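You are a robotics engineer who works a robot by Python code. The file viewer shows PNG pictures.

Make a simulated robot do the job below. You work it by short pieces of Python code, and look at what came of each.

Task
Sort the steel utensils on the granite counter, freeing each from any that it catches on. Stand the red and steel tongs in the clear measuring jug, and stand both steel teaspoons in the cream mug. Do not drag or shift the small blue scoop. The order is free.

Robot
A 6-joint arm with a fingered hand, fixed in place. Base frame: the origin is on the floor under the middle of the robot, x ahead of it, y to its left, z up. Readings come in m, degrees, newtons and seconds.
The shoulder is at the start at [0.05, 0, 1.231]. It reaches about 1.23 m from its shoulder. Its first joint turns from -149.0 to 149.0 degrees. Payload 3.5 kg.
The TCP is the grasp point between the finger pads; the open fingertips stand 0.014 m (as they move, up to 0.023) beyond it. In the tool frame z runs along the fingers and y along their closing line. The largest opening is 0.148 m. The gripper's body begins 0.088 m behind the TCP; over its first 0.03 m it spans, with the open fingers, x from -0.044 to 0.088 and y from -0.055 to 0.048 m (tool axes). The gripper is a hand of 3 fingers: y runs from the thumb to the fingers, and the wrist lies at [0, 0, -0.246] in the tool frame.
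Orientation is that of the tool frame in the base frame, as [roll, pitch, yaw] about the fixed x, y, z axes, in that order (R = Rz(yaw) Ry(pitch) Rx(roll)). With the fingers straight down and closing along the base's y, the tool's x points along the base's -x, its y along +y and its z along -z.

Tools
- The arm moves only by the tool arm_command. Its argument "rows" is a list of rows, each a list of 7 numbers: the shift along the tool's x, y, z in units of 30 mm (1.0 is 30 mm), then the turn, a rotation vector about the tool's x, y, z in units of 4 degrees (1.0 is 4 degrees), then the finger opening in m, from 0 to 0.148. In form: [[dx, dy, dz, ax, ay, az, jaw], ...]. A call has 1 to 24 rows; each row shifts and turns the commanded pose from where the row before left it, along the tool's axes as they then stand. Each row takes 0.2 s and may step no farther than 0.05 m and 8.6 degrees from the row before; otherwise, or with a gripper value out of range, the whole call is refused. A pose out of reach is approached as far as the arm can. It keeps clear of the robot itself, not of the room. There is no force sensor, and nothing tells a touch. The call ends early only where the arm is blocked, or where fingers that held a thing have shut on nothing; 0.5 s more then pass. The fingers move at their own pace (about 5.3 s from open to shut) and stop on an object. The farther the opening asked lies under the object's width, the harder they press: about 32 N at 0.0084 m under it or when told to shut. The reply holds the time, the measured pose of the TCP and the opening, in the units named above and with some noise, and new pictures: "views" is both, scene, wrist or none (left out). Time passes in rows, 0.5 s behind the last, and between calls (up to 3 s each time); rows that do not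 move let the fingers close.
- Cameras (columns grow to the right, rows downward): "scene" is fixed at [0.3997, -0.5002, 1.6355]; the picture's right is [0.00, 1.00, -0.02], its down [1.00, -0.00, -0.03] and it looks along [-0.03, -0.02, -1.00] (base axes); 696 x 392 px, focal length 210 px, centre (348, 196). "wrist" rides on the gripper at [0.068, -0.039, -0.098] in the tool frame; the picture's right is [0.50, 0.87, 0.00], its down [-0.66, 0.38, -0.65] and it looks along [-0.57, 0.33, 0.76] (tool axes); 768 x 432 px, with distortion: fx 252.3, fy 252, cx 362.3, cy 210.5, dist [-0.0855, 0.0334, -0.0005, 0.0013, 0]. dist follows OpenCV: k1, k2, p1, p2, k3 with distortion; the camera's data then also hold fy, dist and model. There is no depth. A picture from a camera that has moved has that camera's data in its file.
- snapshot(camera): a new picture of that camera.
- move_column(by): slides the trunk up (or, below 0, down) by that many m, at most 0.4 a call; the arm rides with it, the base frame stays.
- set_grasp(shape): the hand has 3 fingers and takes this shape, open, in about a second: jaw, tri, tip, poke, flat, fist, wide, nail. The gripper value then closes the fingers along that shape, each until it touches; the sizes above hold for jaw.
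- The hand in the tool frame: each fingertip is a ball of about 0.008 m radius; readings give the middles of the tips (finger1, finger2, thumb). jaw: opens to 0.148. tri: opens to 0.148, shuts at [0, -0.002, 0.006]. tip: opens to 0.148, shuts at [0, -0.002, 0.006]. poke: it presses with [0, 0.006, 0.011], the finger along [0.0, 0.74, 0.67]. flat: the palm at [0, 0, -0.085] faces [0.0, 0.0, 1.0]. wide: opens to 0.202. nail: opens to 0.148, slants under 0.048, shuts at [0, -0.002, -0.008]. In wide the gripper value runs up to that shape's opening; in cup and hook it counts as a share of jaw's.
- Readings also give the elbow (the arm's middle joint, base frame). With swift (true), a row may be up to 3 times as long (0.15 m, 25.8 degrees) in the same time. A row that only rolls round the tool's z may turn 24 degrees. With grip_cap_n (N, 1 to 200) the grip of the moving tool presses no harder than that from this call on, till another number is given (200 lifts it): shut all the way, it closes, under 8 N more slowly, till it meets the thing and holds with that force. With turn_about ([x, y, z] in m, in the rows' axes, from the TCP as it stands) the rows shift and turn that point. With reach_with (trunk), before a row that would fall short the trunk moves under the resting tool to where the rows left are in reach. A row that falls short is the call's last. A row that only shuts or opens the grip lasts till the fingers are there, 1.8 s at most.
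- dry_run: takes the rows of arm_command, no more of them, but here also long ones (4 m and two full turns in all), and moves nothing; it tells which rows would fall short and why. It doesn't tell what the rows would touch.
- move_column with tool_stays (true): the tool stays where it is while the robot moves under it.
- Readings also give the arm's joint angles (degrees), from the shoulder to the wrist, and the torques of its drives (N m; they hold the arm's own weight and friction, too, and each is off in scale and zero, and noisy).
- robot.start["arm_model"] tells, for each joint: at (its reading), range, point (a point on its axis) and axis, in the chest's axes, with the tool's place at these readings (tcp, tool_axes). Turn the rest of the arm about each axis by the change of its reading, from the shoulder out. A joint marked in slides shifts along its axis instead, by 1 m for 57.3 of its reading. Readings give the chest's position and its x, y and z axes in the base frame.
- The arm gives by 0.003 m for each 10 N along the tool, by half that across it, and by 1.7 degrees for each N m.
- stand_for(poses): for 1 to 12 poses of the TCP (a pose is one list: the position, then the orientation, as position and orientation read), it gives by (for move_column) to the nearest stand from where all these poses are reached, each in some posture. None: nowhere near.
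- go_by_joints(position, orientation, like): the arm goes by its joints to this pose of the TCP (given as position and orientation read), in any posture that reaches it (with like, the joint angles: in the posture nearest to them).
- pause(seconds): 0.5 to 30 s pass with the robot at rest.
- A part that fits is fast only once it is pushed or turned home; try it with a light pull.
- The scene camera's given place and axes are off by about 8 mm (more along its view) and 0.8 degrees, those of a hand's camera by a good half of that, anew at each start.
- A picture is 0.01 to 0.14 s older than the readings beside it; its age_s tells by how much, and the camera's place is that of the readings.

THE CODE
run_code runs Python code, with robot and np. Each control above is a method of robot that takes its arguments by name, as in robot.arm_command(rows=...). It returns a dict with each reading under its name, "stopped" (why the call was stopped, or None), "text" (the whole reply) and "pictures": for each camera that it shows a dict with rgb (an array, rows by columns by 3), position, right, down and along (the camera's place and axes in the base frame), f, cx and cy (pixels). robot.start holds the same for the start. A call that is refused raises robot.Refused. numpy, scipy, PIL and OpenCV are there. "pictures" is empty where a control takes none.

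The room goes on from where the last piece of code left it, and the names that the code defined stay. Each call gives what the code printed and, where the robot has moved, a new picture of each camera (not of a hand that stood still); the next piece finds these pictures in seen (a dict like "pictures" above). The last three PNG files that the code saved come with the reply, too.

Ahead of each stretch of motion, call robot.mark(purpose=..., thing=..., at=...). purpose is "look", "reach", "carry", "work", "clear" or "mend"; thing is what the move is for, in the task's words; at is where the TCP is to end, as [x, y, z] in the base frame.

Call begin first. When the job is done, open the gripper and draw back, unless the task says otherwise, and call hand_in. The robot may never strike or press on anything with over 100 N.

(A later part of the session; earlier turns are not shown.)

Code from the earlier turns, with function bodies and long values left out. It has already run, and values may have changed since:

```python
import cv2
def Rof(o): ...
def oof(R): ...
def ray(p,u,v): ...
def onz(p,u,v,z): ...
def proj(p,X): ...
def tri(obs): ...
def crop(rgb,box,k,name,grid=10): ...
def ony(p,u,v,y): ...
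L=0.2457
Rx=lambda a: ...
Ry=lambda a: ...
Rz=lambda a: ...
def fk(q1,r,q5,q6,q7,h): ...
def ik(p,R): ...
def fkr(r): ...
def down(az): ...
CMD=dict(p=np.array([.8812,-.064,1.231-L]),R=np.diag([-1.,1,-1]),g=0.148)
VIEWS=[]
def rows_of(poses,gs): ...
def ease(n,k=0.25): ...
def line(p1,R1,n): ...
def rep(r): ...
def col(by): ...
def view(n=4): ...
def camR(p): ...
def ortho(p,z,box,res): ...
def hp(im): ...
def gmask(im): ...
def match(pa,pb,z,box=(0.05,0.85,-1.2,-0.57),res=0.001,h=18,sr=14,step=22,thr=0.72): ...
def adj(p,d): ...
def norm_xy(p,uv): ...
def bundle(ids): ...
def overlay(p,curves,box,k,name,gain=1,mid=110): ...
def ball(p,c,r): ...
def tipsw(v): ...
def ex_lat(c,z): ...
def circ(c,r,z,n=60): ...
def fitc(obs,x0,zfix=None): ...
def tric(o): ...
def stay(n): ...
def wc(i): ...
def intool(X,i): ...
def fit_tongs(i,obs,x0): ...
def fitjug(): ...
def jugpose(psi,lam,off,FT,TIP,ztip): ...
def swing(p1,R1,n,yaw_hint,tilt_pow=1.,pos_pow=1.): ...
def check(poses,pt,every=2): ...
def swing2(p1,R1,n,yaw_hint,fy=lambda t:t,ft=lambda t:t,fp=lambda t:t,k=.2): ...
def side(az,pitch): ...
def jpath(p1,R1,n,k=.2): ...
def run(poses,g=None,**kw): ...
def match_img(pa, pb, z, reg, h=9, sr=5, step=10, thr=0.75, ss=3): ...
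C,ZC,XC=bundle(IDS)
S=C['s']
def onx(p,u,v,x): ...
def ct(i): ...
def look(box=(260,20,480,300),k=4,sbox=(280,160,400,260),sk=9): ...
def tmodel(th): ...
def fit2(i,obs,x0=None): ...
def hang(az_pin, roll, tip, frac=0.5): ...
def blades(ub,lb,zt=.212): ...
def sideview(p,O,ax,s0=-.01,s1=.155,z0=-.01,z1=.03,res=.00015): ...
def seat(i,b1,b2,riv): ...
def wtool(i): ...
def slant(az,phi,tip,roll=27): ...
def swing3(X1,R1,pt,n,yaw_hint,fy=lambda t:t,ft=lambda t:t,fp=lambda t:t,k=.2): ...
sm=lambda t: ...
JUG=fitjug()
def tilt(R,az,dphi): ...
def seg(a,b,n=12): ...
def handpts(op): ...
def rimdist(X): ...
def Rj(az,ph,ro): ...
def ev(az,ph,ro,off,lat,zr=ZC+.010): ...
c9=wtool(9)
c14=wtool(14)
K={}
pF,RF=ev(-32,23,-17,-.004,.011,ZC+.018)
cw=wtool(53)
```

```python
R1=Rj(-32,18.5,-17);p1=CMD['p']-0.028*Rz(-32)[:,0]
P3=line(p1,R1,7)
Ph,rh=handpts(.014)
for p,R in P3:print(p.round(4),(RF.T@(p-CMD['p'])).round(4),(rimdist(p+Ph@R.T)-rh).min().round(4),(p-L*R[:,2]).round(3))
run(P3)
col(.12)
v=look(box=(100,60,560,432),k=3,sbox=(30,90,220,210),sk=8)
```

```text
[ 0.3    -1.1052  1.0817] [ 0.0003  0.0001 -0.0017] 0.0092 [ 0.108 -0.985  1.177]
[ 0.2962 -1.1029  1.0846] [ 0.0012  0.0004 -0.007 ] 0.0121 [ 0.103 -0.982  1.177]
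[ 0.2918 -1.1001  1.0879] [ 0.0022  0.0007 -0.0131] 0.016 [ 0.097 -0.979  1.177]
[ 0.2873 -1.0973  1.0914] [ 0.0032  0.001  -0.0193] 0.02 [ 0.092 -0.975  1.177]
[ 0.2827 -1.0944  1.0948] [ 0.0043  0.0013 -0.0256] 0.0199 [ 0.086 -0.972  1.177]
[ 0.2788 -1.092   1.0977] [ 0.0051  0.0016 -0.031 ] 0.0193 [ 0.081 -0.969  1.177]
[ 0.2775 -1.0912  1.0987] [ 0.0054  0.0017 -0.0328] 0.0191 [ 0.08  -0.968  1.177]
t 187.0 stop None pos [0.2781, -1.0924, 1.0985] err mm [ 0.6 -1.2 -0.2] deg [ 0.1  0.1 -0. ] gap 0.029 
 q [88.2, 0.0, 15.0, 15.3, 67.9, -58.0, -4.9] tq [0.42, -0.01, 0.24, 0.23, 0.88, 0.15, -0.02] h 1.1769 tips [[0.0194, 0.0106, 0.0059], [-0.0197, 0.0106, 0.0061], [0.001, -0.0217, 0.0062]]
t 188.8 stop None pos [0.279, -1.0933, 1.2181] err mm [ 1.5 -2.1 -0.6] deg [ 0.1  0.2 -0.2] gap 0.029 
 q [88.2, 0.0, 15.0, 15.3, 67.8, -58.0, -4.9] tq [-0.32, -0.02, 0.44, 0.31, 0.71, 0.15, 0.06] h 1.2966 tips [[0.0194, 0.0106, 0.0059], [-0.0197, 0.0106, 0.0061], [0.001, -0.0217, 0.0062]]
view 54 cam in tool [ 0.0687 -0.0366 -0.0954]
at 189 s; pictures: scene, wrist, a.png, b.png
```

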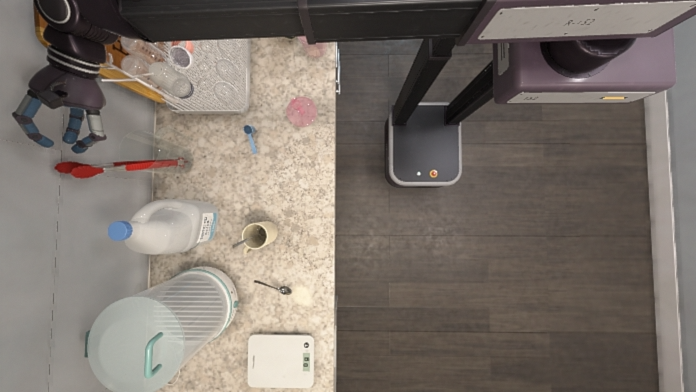

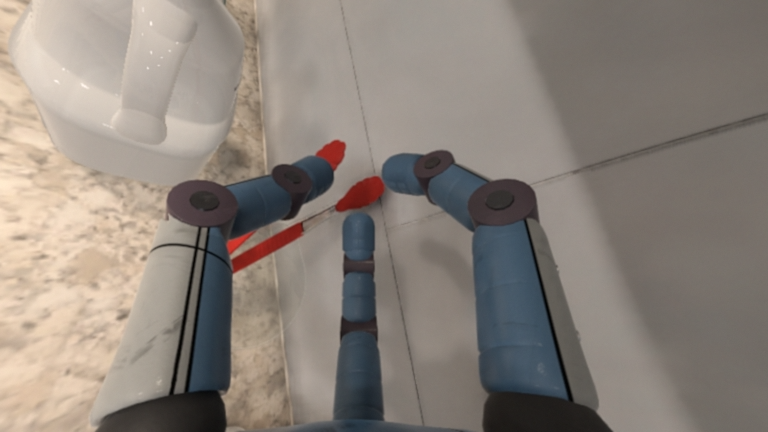

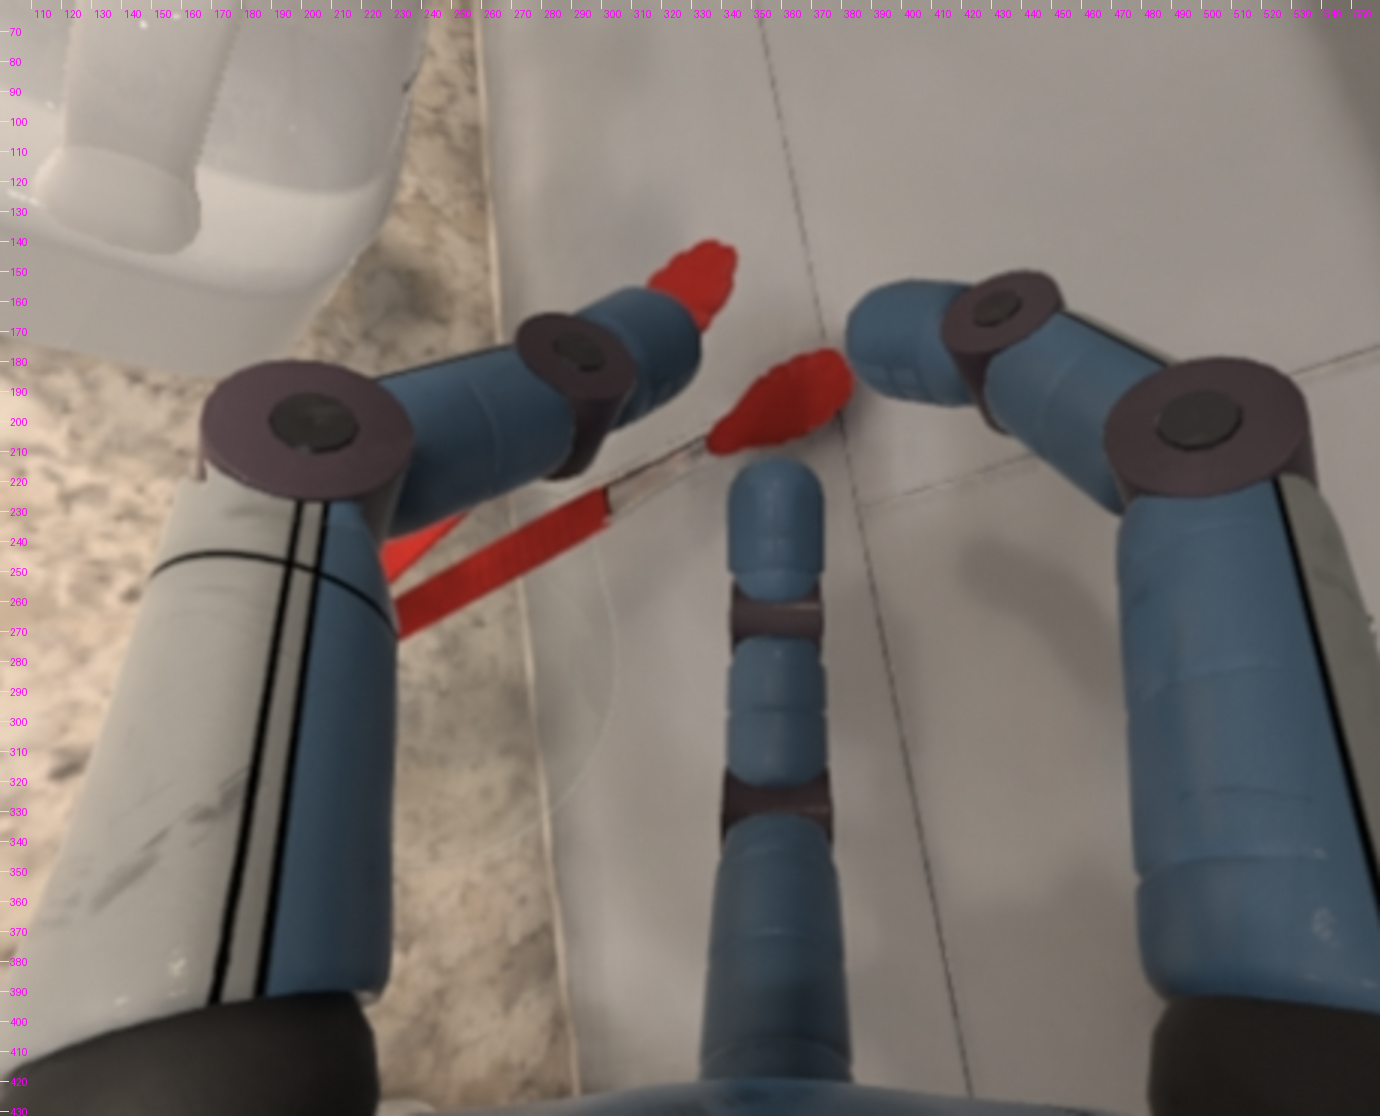

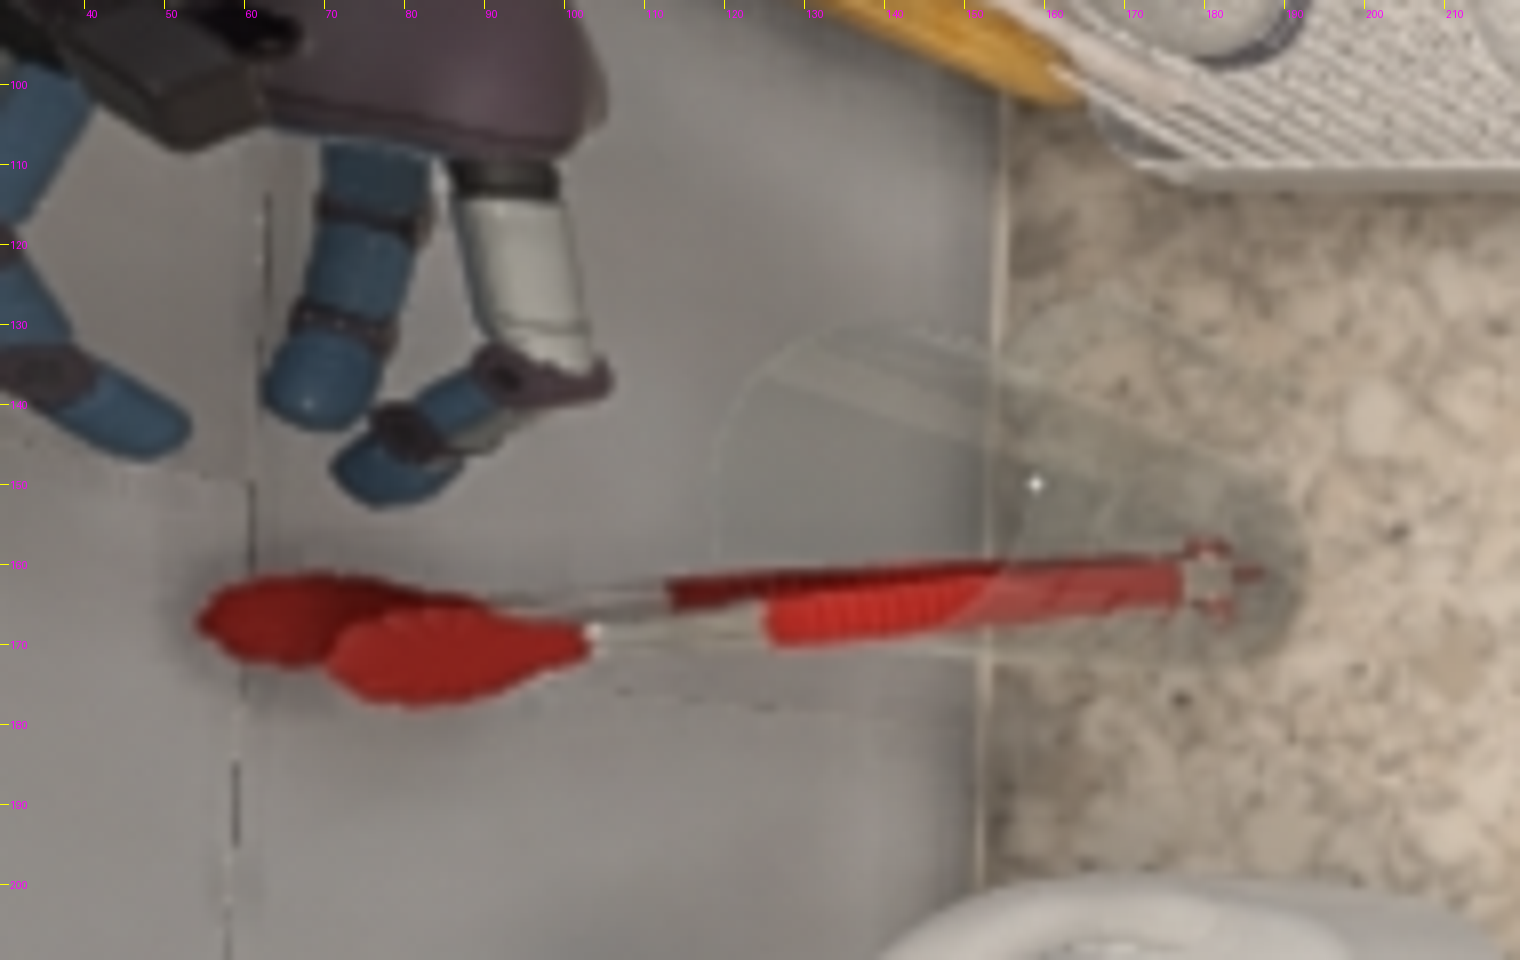

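```python
c54=wtool(54)
X,e=tri([(S,54.0,167.3),(cw,583,138),(c54,379,180)]);print('freetip',X,e)
X2,e=tri([(S,70,172),(c54,340.5,142)]);print('owntip',X2,e)
m=(X+X2)/2-np.array([.2632,-1.069,.918]);print('lean',np.degrees(np.arccos(m[2]/np.linalg.norm(m))),np.degrees(np.arctan2(m[1],m[0])))
# wall: tile crossing seen in views 52/53 and 54
print('tile cross',tri([(cw,570.5,219.5),(c54,386,231),(wtool(51),481,232)][:2]))
crop(VIEWS[54]['rgb'],(300,130,420,250),9,'a.png')
crop(VIEWS[54]['scene'],(180,190,340,390),6,'b.png')
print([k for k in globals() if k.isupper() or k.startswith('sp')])
```

```text
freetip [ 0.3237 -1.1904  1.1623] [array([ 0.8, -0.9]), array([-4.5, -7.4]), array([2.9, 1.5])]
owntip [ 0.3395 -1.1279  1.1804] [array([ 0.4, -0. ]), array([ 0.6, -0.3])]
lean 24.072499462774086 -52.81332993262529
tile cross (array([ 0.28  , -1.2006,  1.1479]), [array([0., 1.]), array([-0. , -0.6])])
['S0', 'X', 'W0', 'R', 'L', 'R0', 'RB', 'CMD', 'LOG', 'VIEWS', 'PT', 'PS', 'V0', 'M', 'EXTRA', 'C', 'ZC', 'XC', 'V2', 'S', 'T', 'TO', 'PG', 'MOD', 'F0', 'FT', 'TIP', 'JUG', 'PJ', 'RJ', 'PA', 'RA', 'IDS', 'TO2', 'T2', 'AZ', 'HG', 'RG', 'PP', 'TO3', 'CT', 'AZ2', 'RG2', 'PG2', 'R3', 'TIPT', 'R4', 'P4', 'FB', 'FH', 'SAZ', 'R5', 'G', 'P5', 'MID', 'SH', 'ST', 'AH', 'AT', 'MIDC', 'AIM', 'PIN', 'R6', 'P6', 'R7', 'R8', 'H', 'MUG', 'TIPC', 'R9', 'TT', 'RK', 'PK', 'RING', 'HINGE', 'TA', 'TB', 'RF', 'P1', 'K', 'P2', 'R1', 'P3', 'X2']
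at 189 s; pictures: a.png, b.png
```

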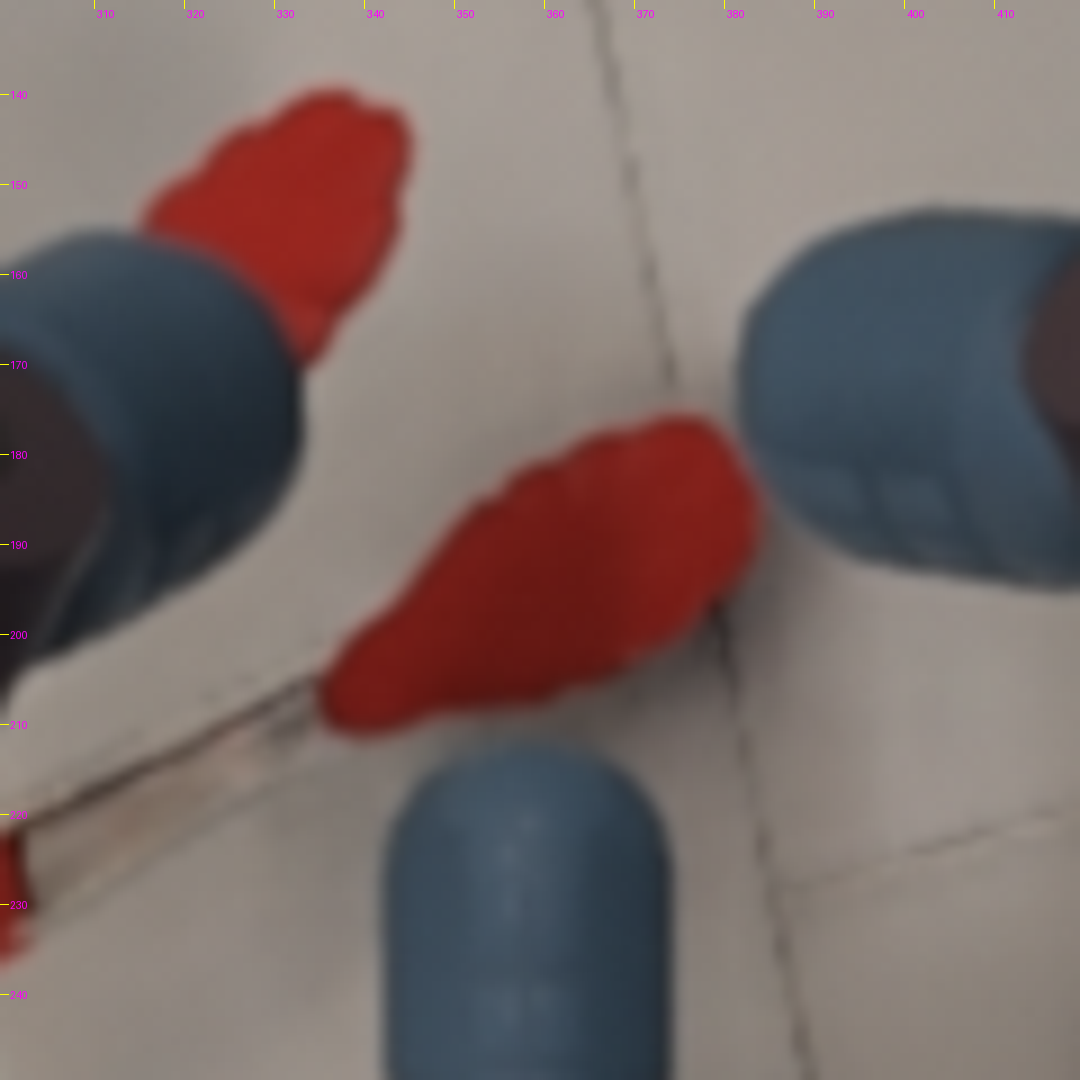

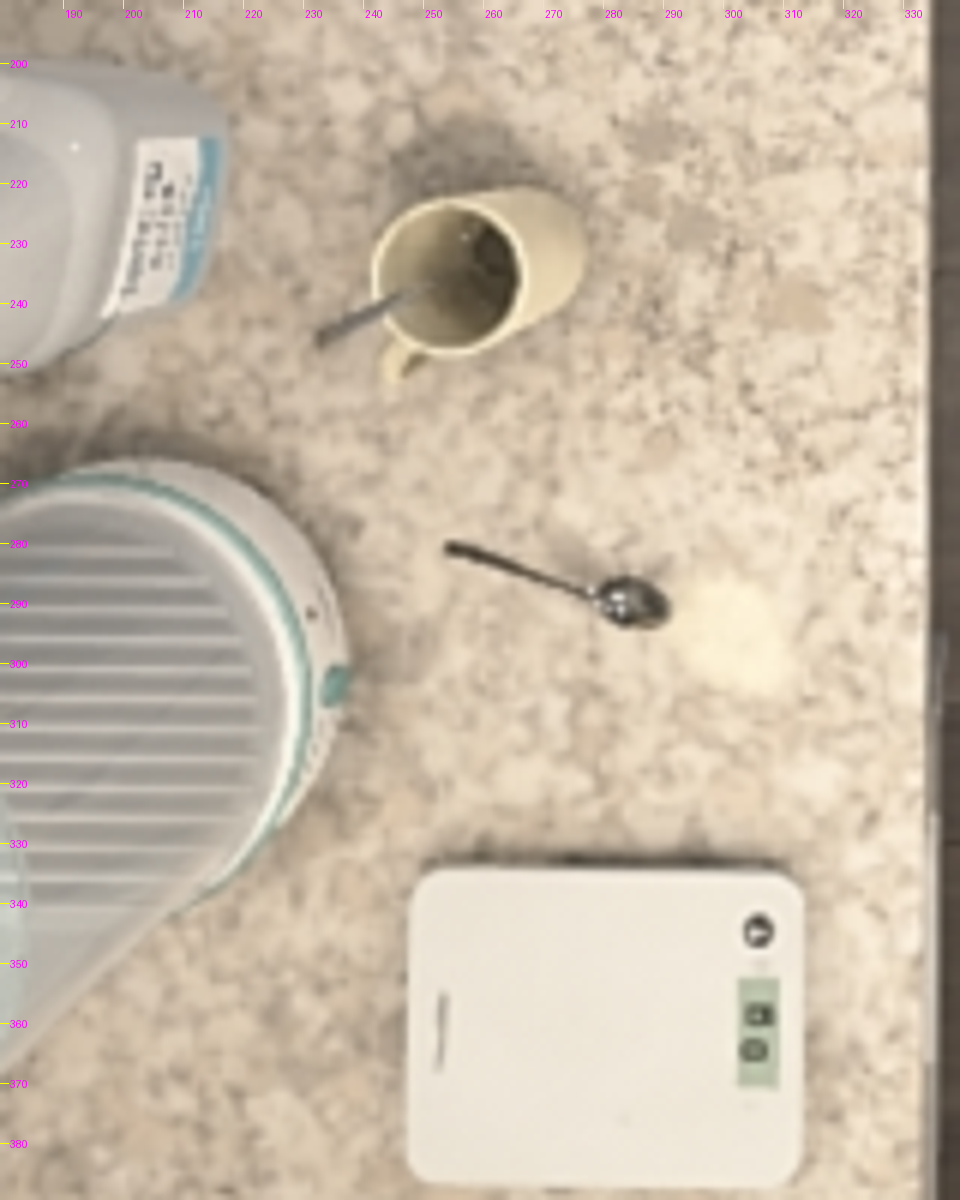

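```python
print('cap',tri([(S,119,231),(wtool(50),311,70)]))
print('steril button',tri([(S,235.3,303.5),(c9,286.5,304),(c14,256,255)]))
print('steril lid handle',tri([(S,148,357),(c14,143,205)]))
for z in(1.15,1.18,1.2):print(z,[onz(S,u,w,z).round(3) for u,w in[(183,345),(135,296),(88,345)]])
BT=np.array([.7076,-.6978]);BH=np.array([.6718,-.8324]);ub=(BH-BT)/np.linalg.norm(BH-BT)
RS=tilt(down(75.1),-50,1.5);pS=np.r_[BT+.075*ub,ZC+.0145]+.004*RS[:,1]
print(pS,ik(pS,RS))
a=ik(CMD['p'],CMD['R']);b=ik(pS,RS);b[5]=a[5]
P4=[]
for t in ease(24,.25):
    t=min(t,1);q=a+(b-a)*np.array([t**1.15,t,t**1.7,1-(1-t)**2.5,t,0]);q[1]-=.11*np.sin(np.pi*t**.85)
    P4.append(fk(*q))
check(P4,np.array([0,0,-L]),2)
def cyl(X,c,r,z):return np.hypot(np.maximum(np.hypot(X[:,0]-c[0],X[:,1]-c[1])-r,0),np.maximum(X[:,2]-z,0))
OB=dict(tongs=((.335,-1.15),.045,1.185),bot=((.475,-1.035),.105,1.10),bot2=((.46,-1.035),.06,1.195),mug=((.505,-.795),.05,1.05),ster=((.75,-1.025),.135,1.27))
def clr(path,op=.014):
    Ph,rh=handpts(op);Ph=np.r_[Ph,[[.07,-.04,-.1],[0,0,-.18],[0,0,-.246]]];rh=np.r_[rh,.022,.04,.05]
    for k,o in OB.items():print(k,np.round([(cyl(p+Ph@R.T,*o)-rh).min() for p,R in path],2))
clr(P4)
```

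```text
cap (array([ 0.4738, -1.0349,  1.1602]), [array([-0.7,  0.2]), array([-1. ,  0.6])])
steril button (array([ 0.741 , -0.8811,  0.9343]), [array([ 0. , -0.1]), array([0.2, 0.3]), array([-0.3, -0.3])])
steril lid handle (array([ 0.7378, -0.9254,  1.1878]), [array([0.9, 1.1]), array([ 0.6, -1.4])])
1.15 [array([ 0.735, -0.883,  1.15 ]), array([ 0.625, -1.   ,  1.15 ]), array([ 0.738, -1.106,  1.15 ])]
1.18 [array([ 0.715, -0.859,  1.18 ]), array([ 0.612, -0.969,  1.18 ]), array([ 0.718, -1.068,  1.18 ])]
1.2 [array([ 0.702, -0.844,  1.2  ]), array([ 0.603, -0.949,  1.2  ]), array([ 0.704, -1.044,  1.2  ])]
[ 0.6922 -0.7713  0.9243] [ 50.2208   0.9972   0.0058 -88.5    -35.3209   1.1699]
max step 0.04691027194766659 6.904512069053708
[ 0.287 -1.073  1.217] [ 0.086 -0.956  1.297] [ 87.84   0.96  68.   -59.57  -5.58   1.3 ]
[ 0.319 -1.028  1.212] [ 0.11  -0.931  1.297] [ 86.33   0.93  67.26 -63.49  -7.27   1.3 ]
[ 0.371 -0.96   1.199] [ 0.154 -0.897  1.297] [ 83.39   0.9   64.84 -69.28 -10.07   1.3 ]
[ 0.425 -0.89   1.179] [ 0.21  -0.866  1.297] [ 79.52   0.88  60.36 -75.06 -13.44   1.3 ]
[ 0.471 -0.836  1.156] [ 0.27  -0.843  1.297] [ 75.4    0.87  54.41 -79.65 -16.8    1.3 ]
[ 0.512 -0.797  1.131] [ 0.333 -0.827  1.297] [ 71.1    0.87  47.12 -83.14 -20.17   1.3 ]
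[ 0.55  -0.773  1.105] [ 0.402 -0.816  1.297] [ 66.66   0.89  38.61 -85.64 -23.54   1.3 ]
[ 0.588 -0.762  1.082] [ 0.478 -0.807  1.297] [ 62.09   0.91  28.93 -87.27 -26.9    1.3 ]
[ 0.627 -0.761  1.063] [ 0.559 -0.796  1.297] [ 57.41   0.94  18.15 -88.16 -30.27   1.3 ]
[ 0.662 -0.766  1.054] [ 0.63  -0.782  1.297] [ 53.44   0.97   8.35 -88.45 -33.08   1.3 ]
[ 0.685 -0.77   1.051] [ 0.673 -0.771  1.297] [ 51.03   0.99   2.13 -88.5  -34.76   1.3 ]
[ 0.692 -0.771  1.051] [ 0.688 -0.766  1.297] [ 50.22   1.     0.01 -88.5  -35.32   1.3 ]
would fall short: row 23 (row 23: joint 2, 3 at its end (1 is at the shoulder); short by 0.005 m and 1.0 degrees; no clear posture reaches the last pose from here; with reach_with the robot looks for a place from which the rows are in reach)
fingertips at the last pose, as now bent (base frame): [[0.709, -0.757, 1.045], [0.699, -0.793, 1.045], [0.672, -0.767, 1.044]]
tongs [0.03 0.03 0.04 0.06 0.08 0.11 0.14 0.17 0.2  0.22 0.24 0.25 0.26 0.27
 0.28 0.29 0.32 0.34 0.37 0.39 0.41 0.42 0.42 0.43]
bot [0.13 0.12 0.11 0.1  0.09 0.08 0.07 0.06 0.07 0.07 0.07 0.08 0.09 0.1
 0.11 0.12 0.13 0.14 0.15 0.17 0.18 0.18 0.19 0.19]
bot2 [0.1  0.09 0.08 0.06 0.05 0.04 0.05 0.06 0.08 0.09 0.1  0.12 0.12 0.13
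 0.14 0.15 0.16 0.17 0.19 0.21 0.22 0.23 0.24 0.24]
mug [0.31 0.3  0.28 0.26 0.23 0.19 0.15 0.12 0.1  0.09 0.07 0.06 0.05 0.04
 0.03 0.03 0.04 0.04 0.05 0.06 0.07 0.08 0.09 0.09]
ster [0.32 0.31 0.29 0.28 0.25 0.23 0.21 0.19 0.18 0.18 0.18 0.17 0.17 0.16
 0.14 0.13 0.11 0.1  0.09 0.08 0.07 0.07 0.06 0.06]
at 189 s; pictures: scene, wrist
```

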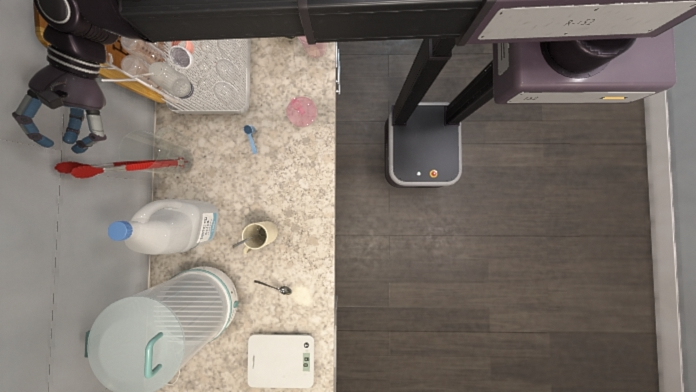

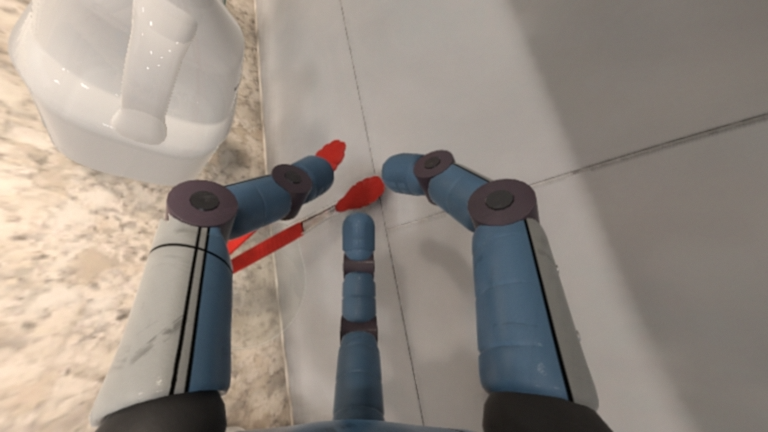

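```python
print(str(robot.start['arm_model'])[:700])
OB['ster']=((.728,-.992),.125,1.2);OB['bot2']=((.46,-1.035),.06,1.165)
RS=tilt(down(75.1),-50,3.3);pS=np.r_[BT+.074*ub,ZC+.0145]+.004*RS[:,1]
b=ik(pS,RS);b[5]=a[5];print(b)
P4=[]
for t in ease(24,.22):
    t=min(t,1);q=a+(b-a)*np.array([t**1.15,t,t**2.0,1-(1-t)**2.2,t,0]);q[1]-=.13*np.sin(np.pi*t**.9)
    P4.append(fk(*q))
check(P4,np.array([0,0,-L]),3);clr(P4)
```

```text
{'at': [4.4, 0.0, 9.97, 12.58, -0.01, -90.0, -94.4], 'range': [[-147.0, 147.0], [0.0, 0.0], [0.0, 16.0], [0.0, 16.0], [-164.0, 164.0], [-115.0, 115.0], [-172.0, 172.0]], 'point': [[0.05, 0.0, -0.1099], [0.05, 0.0, 0.0001], [0.5426, -0.038, 0.0001], [0.7815, -0.0563, 0.0001], [0.7815, -0.0563, 0.0001], [0.8812, -0.064, 0.0001], [0.8812, -0.064, -0.0649]], 'axis': [[0.0, 0.0, -1.0], [0.0, 0.0, 0.0], [0.9971, -0.0767, 0.0], [0.9971, -0.0767, 0.0], [0.9971, -0.0767, 0.0], [-0.0767, -0.9971, 0.0001], [0.0, -0.0001, -1.0]], 'slides': [False, False, True, True, False, False, False], 'tcp': [0.8812, -0.064, -0.2456], 'tool_axes': [[-1.0, 0.0, 0.0], [0.0, 1.0, -0.0001], [0.0, -0.0001, -1.0]]}
[ 50.1753   0.9889   0.0101 -86.7    -35.2756   1.2967]
max step 0.04917278601832069 7.386674259745302
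[ 0.302 -1.052  1.216] [ 0.097 -0.943  1.297] [ 87.14   0.94  67.93 -60.96  -6.4    1.3 ]
[ 0.377 -0.949  1.203] [ 0.159 -0.884  1.297] [ 82.94   0.89  65.88 -68.26 -10.46   1.3 ]
[ 0.454 -0.849  1.179] [ 0.239 -0.833  1.297] [ 77.23   0.85  60.21 -75.27 -15.3    1.3 ]
[ 0.517 -0.781  1.144] [ 0.325 -0.803  1.297] [ 71.08   0.85  51.06 -80.49 -20.15   1.3 ]
[ 0.573 -0.748  1.105] [ 0.424 -0.79   1.297] [ 64.63   0.87  38.41 -84.05 -24.99   1.3 ]
[ 0.627 -0.746  1.07 ] [ 0.539 -0.781  1.297] [ 57.93   0.92  22.28 -86.05 -29.84   1.3 ]
[ 0.675 -0.762  1.053] [ 0.646 -0.767  1.297] [ 52.16   0.97   6.06 -86.67 -33.9    1.3 ]
[ 0.692 -0.77   1.051] [ 0.683 -0.76   1.297] [ 50.18   0.99   0.01 -86.7  -35.28   1.3 ]
every row is in reach
fingertips at the last pose, as now bent (base frame): [[0.709, -0.756, 1.045], [0.699, -0.792, 1.046], [0.672, -0.766, 1.044]]
tongs [0.03 0.03 0.04 0.06 0.09 0.12 0.15 0.18 0.21 0.24 0.26 0.27 0.28 0.29
 0.29 0.31 0.32 0.34 0.37 0.39 0.41 0.42 0.43 0.43]
bot [0.13 0.12 0.11 0.1  0.09 0.08 0.08 0.08 0.08 0.09 0.09 0.1  0.11 0.12
 0.13 0.14 0.14 0.15 0.16 0.17 0.18 0.19 0.19 0.19]
bot2 [0.11 0.1  0.09 0.07 0.06 0.05 0.05 0.07 0.09 0.1  0.12 0.13 0.15 0.16
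 0.16 0.17 0.18 0.19 0.2  0.21 0.23 0.24 0.24 0.24]
mug [0.31 0.3  0.28 0.25 0.22 0.18 0.15 0.13 0.11 0.1  0.08 0.07 0.06 0.05
 0.04 0.04 0.05 0.05 0.06 0.06 0.07 0.08 0.09 0.09]
ster [0.31 0.3  0.28 0.26 0.24 0.21 0.19 0.17 0.16 0.16 0.15 0.15 0.15 0.14
 0.13 0.11 0.1  0.08 0.07 0.06 0.05 0.04 0.04 0.04]
at 189 s; pictures: scene, wrist
```

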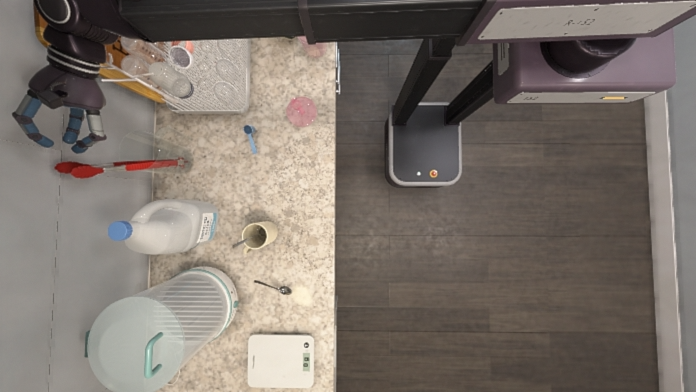

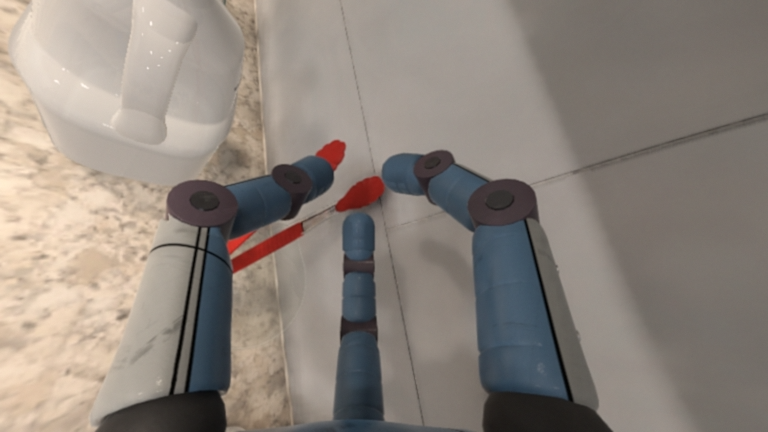

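```python
RS=tilt(down(75.1),-32,3.5);pS=np.r_[BT+.073*ub,ZC+.0145]+.004*RS[:,1]
b=ik(pS,RS);b[5]=a[5];print(b)
P4=[]
for t in ease(24,.21):
    t=min(t,1);q=a+(b-a)*np.array([t**1.15,t,t**2.0,1-(1-t)**2.2,t,0]);q[1]-=.13*np.sin(np.pi*t**.9)
    P4.append(fk(*q))
check(P4,np.array([0,0,-L]),12)
robot.mark(purpose='reach',thing='second steel teaspoon',at=pS.round(3).tolist())
run(P4)
v=view()
col(-.105)
v=look(box=(230,0,560,300),k=4,sbox=(230,250,340,350),sk=9)
```

```text
[ 50.3968   0.9882   1.1058 -86.6791 -35.5289   1.2967]
max step 0.04825898412876749 7.192549273626295
[ 0.516 -0.781  1.145] [ 0.324 -0.804  1.297] [ 71.18   0.85  51.33 -80.48 -20.27   1.3 ]
[ 0.693 -0.769  1.051] [ 0.68  -0.761  1.297] [ 50.4    0.99   1.11 -86.68 -35.53   1.3 ]
every row is in reach
fingertips at the last pose, as now bent (base frame): [[0.709, -0.755, 1.045], [0.699, -0.791, 1.046], [0.672, -0.764, 1.044]]
t 194.1 stop None pos [0.6934, -0.77, 1.0496] err mm [ 0.7 -0.6 -1.9] deg [ 0.2 -0.1  0. ] gap 0.029 
 q [50.5, 0.0, 15.6, 15.9, 1.4, -86.7, -35.6] tq [-0.38, -0.01, 0.04, 0.08, -0.06, -0.07, -0.03] h 1.2956 tips [[0.0194, 0.0106, 0.0059], [-0.0197, 0.0106, 0.0061], [0.001, -0.0217, 0.0062]]
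view 55 cam in tool [ 0.0658 -0.0383 -0.098 ]
t 195.7 stop None pos [0.6932, -0.7697, 0.9462] err mm [ 0.5 -0.3 -0.3] deg [ 0.2 -0.1  0. ] gap 0.029 
 q [50.4, 0.0, 15.6, 15.9, 1.3, -86.8, -35.6] tq [0.38, 0.0, -0.28, -0.25, 0.05, 0.1, 0.0] h 1.1905 tips [[0.0194, 0.0106, 0.0059], [-0.0197, 0.0106, 0.0061], [0.001, -0.0217, 0.0062]]
view 56 cam in tool [ 0.065  -0.0374 -0.0976]
at 196 s; pictures: scene, wrist, a.png, b.png
```

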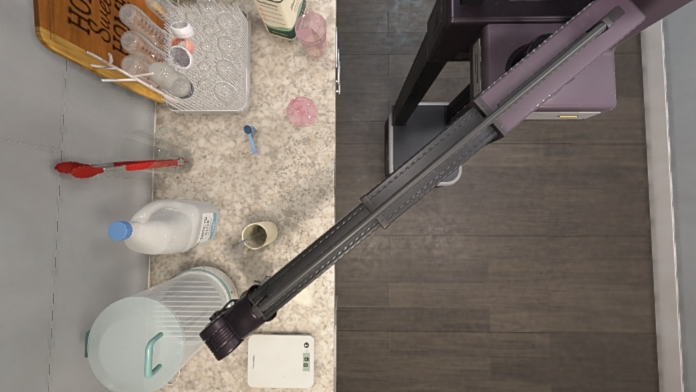

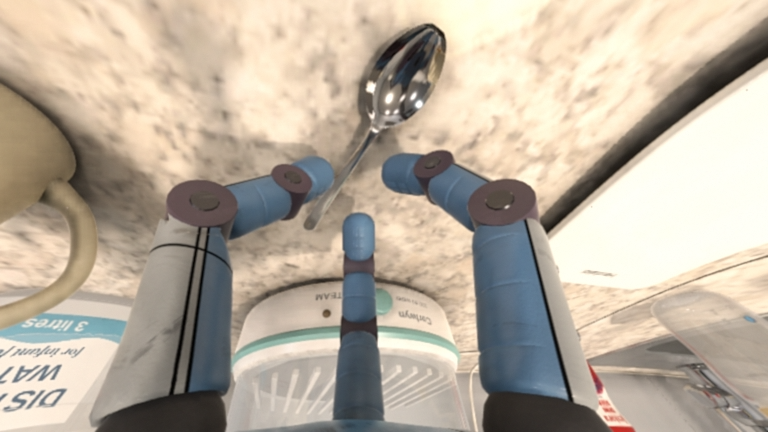

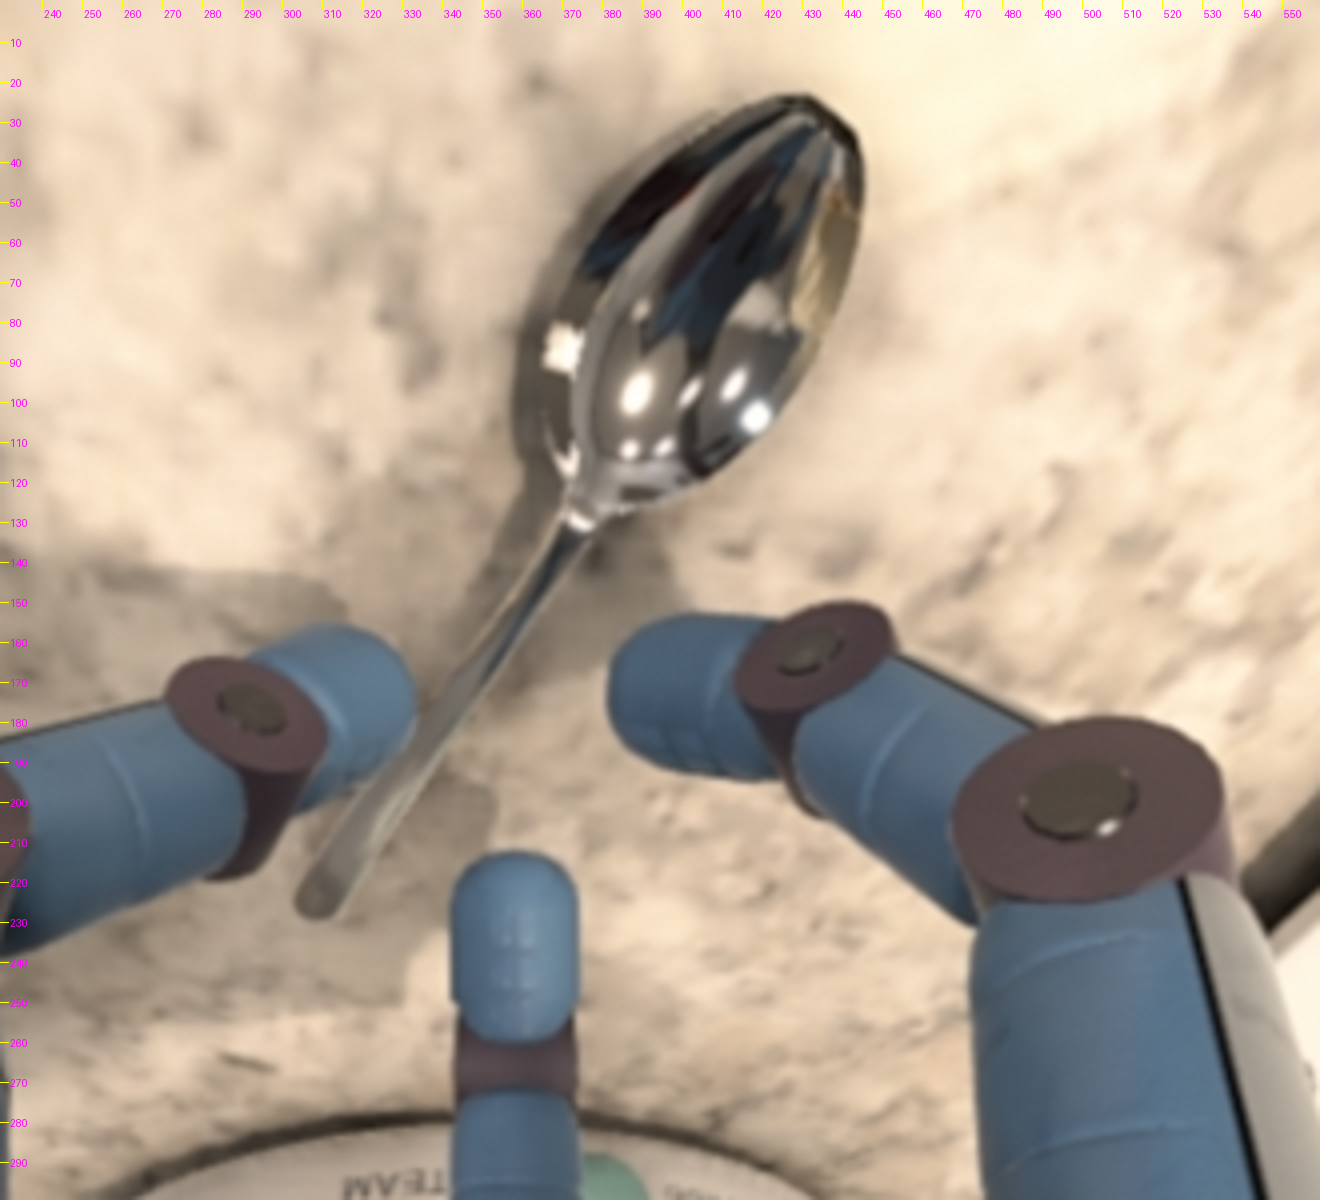

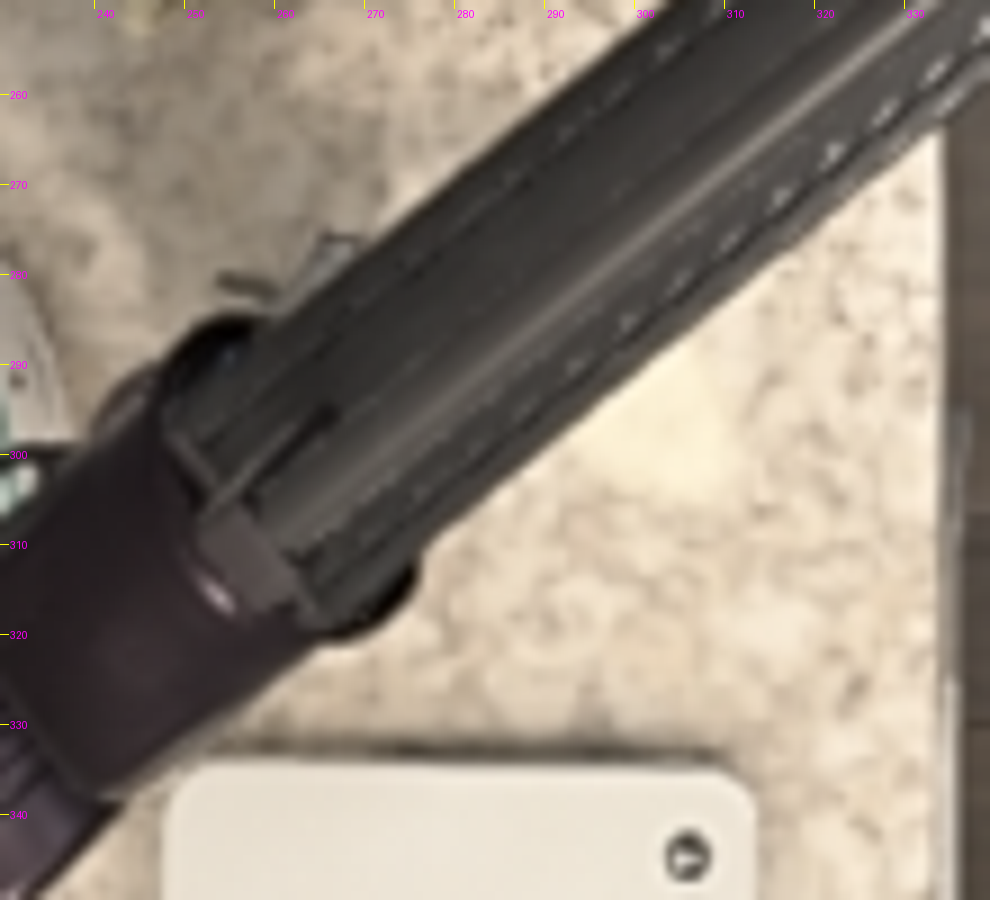

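```python
ss=np.linspace(0,.139,29);hh=np.interp(ss,[0,.045,.052,.07,.08,.10,.12,.139],[.010,.010,.0135,.0105,.008,.0035,.0015,.002])
SPB=np.c_[BT+ss[:,None]*ub,ZC+hh]
c55,c56=wtool(55),wtool(56)
overlay(c56,[SPB],(280,10,470,240),5,'a.png')
print(proj(c55,SPB[[0,-1]]))
uv=proj(c55,SPB[14])[0].astype(int)
overlay(c55,[SPB],(uv[0]-70,max(uv[1]-70,0),uv[0]+70,max(uv[1]-70,0)+140),7,'b.png')
crop(VIEWS[56]['scene'],(220,205,290,265),14,'c.png')
for (u,w),h_ in [((437,28),.010),((372,133),.0135),((350.5,164),.0095),((306.5,227.5),.002)]:
    X=onz(c56,u,w,ZC+h_);print(X.round(4),intool(X+[0,0,.022],56).round(4))
# counter height by warping view 55 onto view 56
def warp(c,z):
    gx,gy=np.meshgrid(np.arange(.60,.82,.0005),np.arange(-.76,-.68,.0005));uv=proj(c,np.c_[gx.ravel(),gy.ravel(),np.full(gx.size,z)]).astype(np.float32)
    g=c['rgb'].mean(2).astype(np.float32);w=cv2.remap(g,uv[:,0].reshape(gx.shape),uv[:,1].reshape(gx.shape),cv2.INTER_LINEAR)
    ok=(uv[:,1].reshape(gx.shape)>6)&(uv[:,1].reshape(gx.shape)<135)&(np.abs(gx-.698)>.035)
    return cv2.GaussianBlur(w,(0,0),2)-cv2.GaussianBlur(w,(0,0),8),ok
for dz in np.arange(-.005,.0051,.001):
    A,oa=warp(c55,ZC+dz);B,ob=warp(c56,ZC+dz);m=oa&ob;print(round(dz,4),m.sum(),np.corrcoef(A[m],B[m])[0,1].round(3))
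```

```text
[[395.1509   7.7581]
 [316.0544 153.5365]]
[ 0.7083 -0.6974  0.9197] [ 0.0738 -0.0041  0.0032]
[ 0.6957 -0.7448  0.9232] [ 0.0247 -0.004   0.0004]
[ 0.6904 -0.7668  0.9192] [ 0.0022 -0.0037  0.0047]
[ 0.6733 -0.8306  0.9117] [-0.0637 -0.0044  0.0131]
-0.005 28899 0.43
-0.004 28739 0.488
-0.003 28583 0.548
-0.002 28420 0.607
-0.001 28262 0.662
0.0 28107 0.707
0.001 27946 0.743
0.002 27788 0.763
0.003 27616 0.769
0.004 27452 0.755
0.005 27270 0.723
at 196 s; pictures: a.png, b.png, c.png
```

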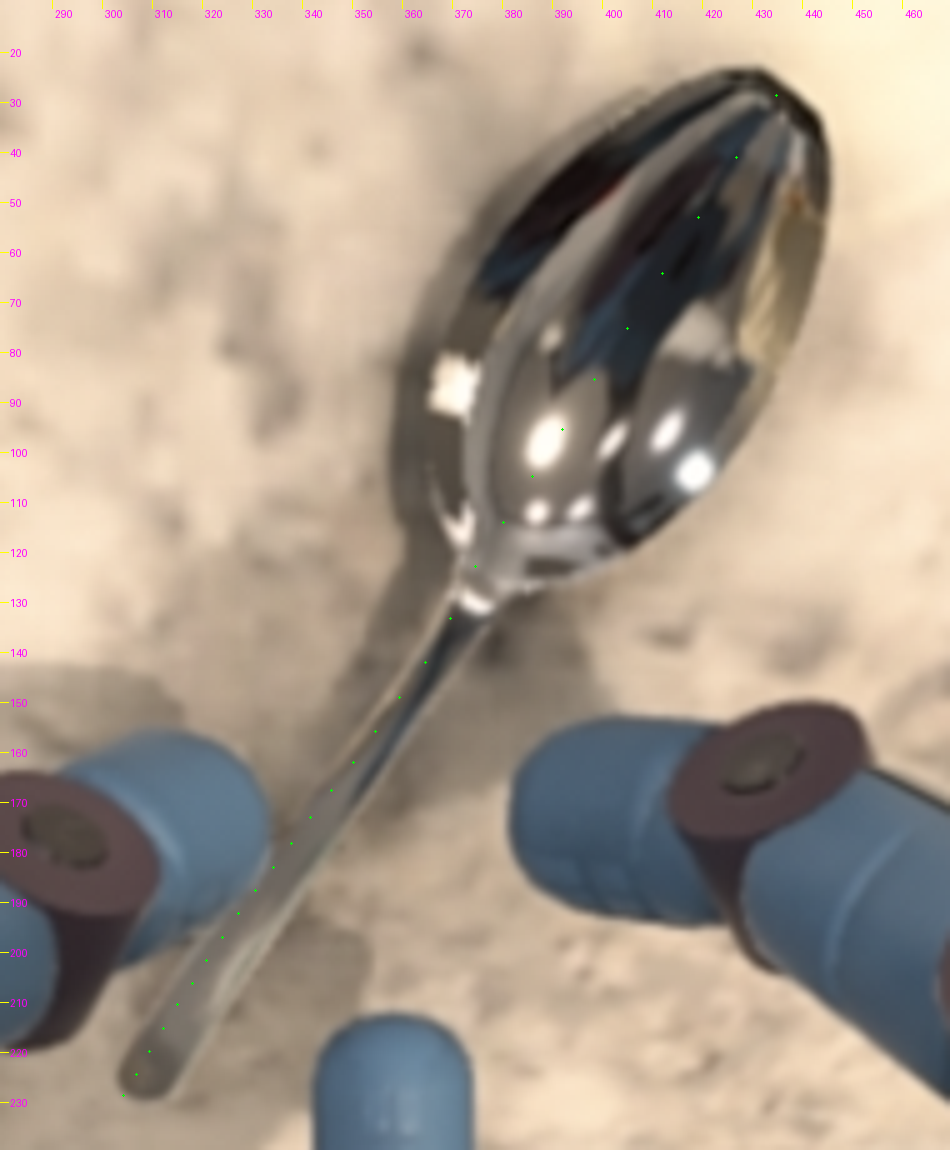

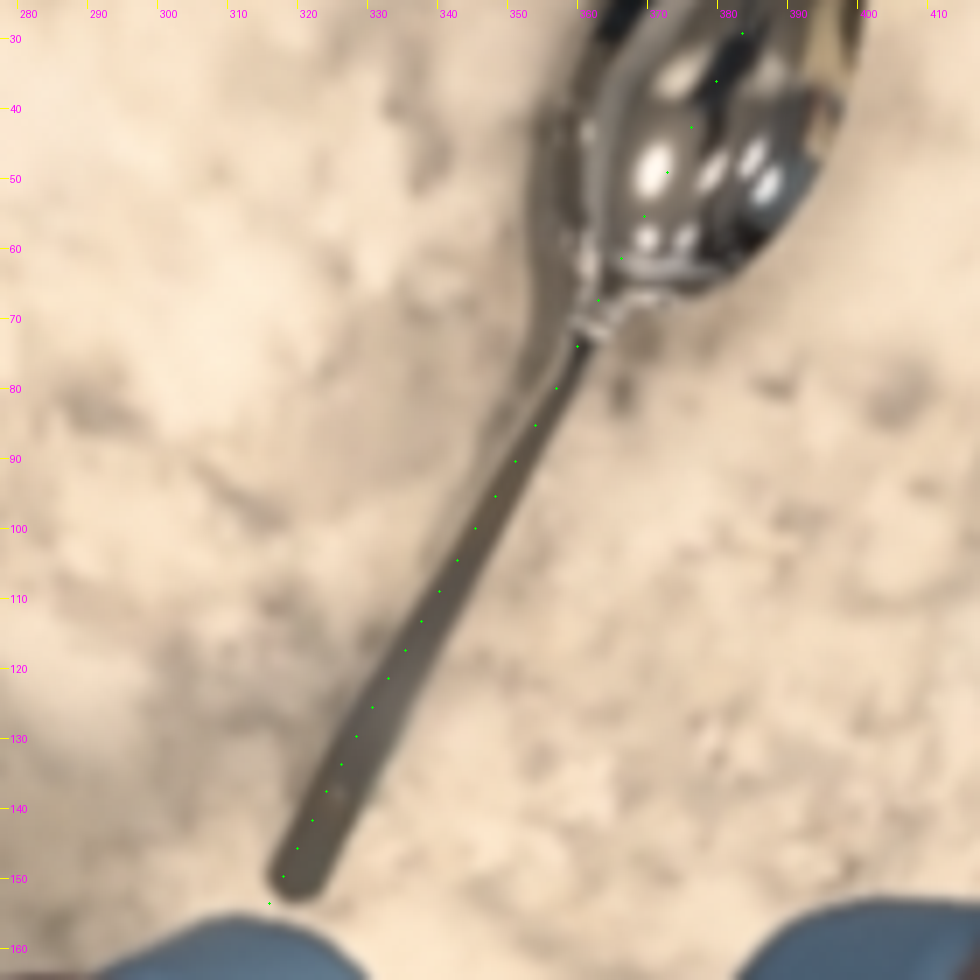

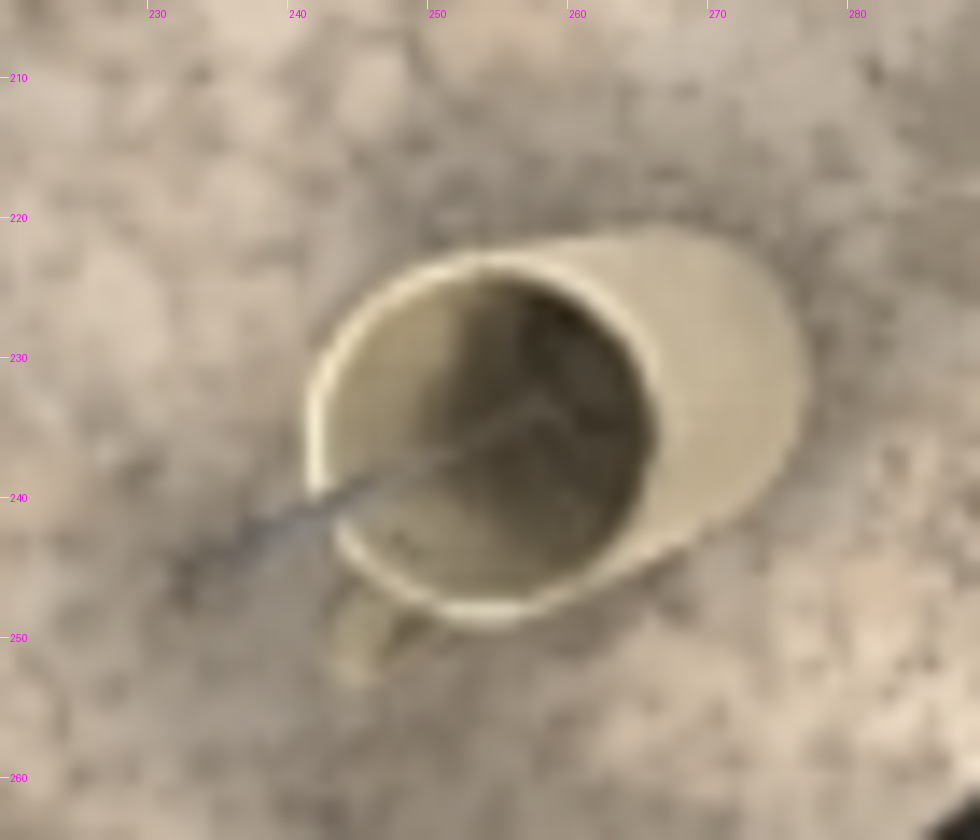

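```python
col(-.0205)
v=view()
run(stay(8),g=0.0,grip_cap_n=5)
v=look(box=(260,10,500,280),k=4,sbox=None)
crop(VIEWS[57]['rgb'],(260,10,500,280),4,'b.png')
```

```text
t 196.5 stop None pos [0.693, -0.7697, 0.9264] err mm [ 0.3 -0.3  0.4] deg [ 0.2 -0.1  0. ] gap 0.029 
 q [50.5, 0.0, 15.6, 15.9, 1.3, -86.8, -35.6] tq [0.01, -0.01, 0.55, 0.39, 0.1, -0.04, -0.02] h 1.1709 tips [[0.0194, 0.0106, 0.0059], [-0.0197, 0.0106, 0.0061], [0.0005, -0.0214, 0.0051]]
view 57 cam in tool [ 0.0658 -0.0383 -0.0992]
t 199.8 stop None pos [0.6933, -0.7697, 0.9264] err mm [ 0.6 -0.3  0.4] deg [ 0.2 -0.1  0. ] gap 0.0066 
 q [50.5, 0.0, 15.6, 15.9, 1.4, -86.8, -35.6] tq [0.17, 0.0, 0.33, 0.48, 0.0, 0.07, 0.0] h 1.1712 tips [[0.0068, 0.005, 0.0059], [-0.0067, 0.0056, 0.0059], [-0.0004, -0.0133, 0.0066]]
view 58 cam in tool [ 0.0658 -0.0382 -0.0992]
at 200 s; pictures: scene, wrist, a.png, b.png
```

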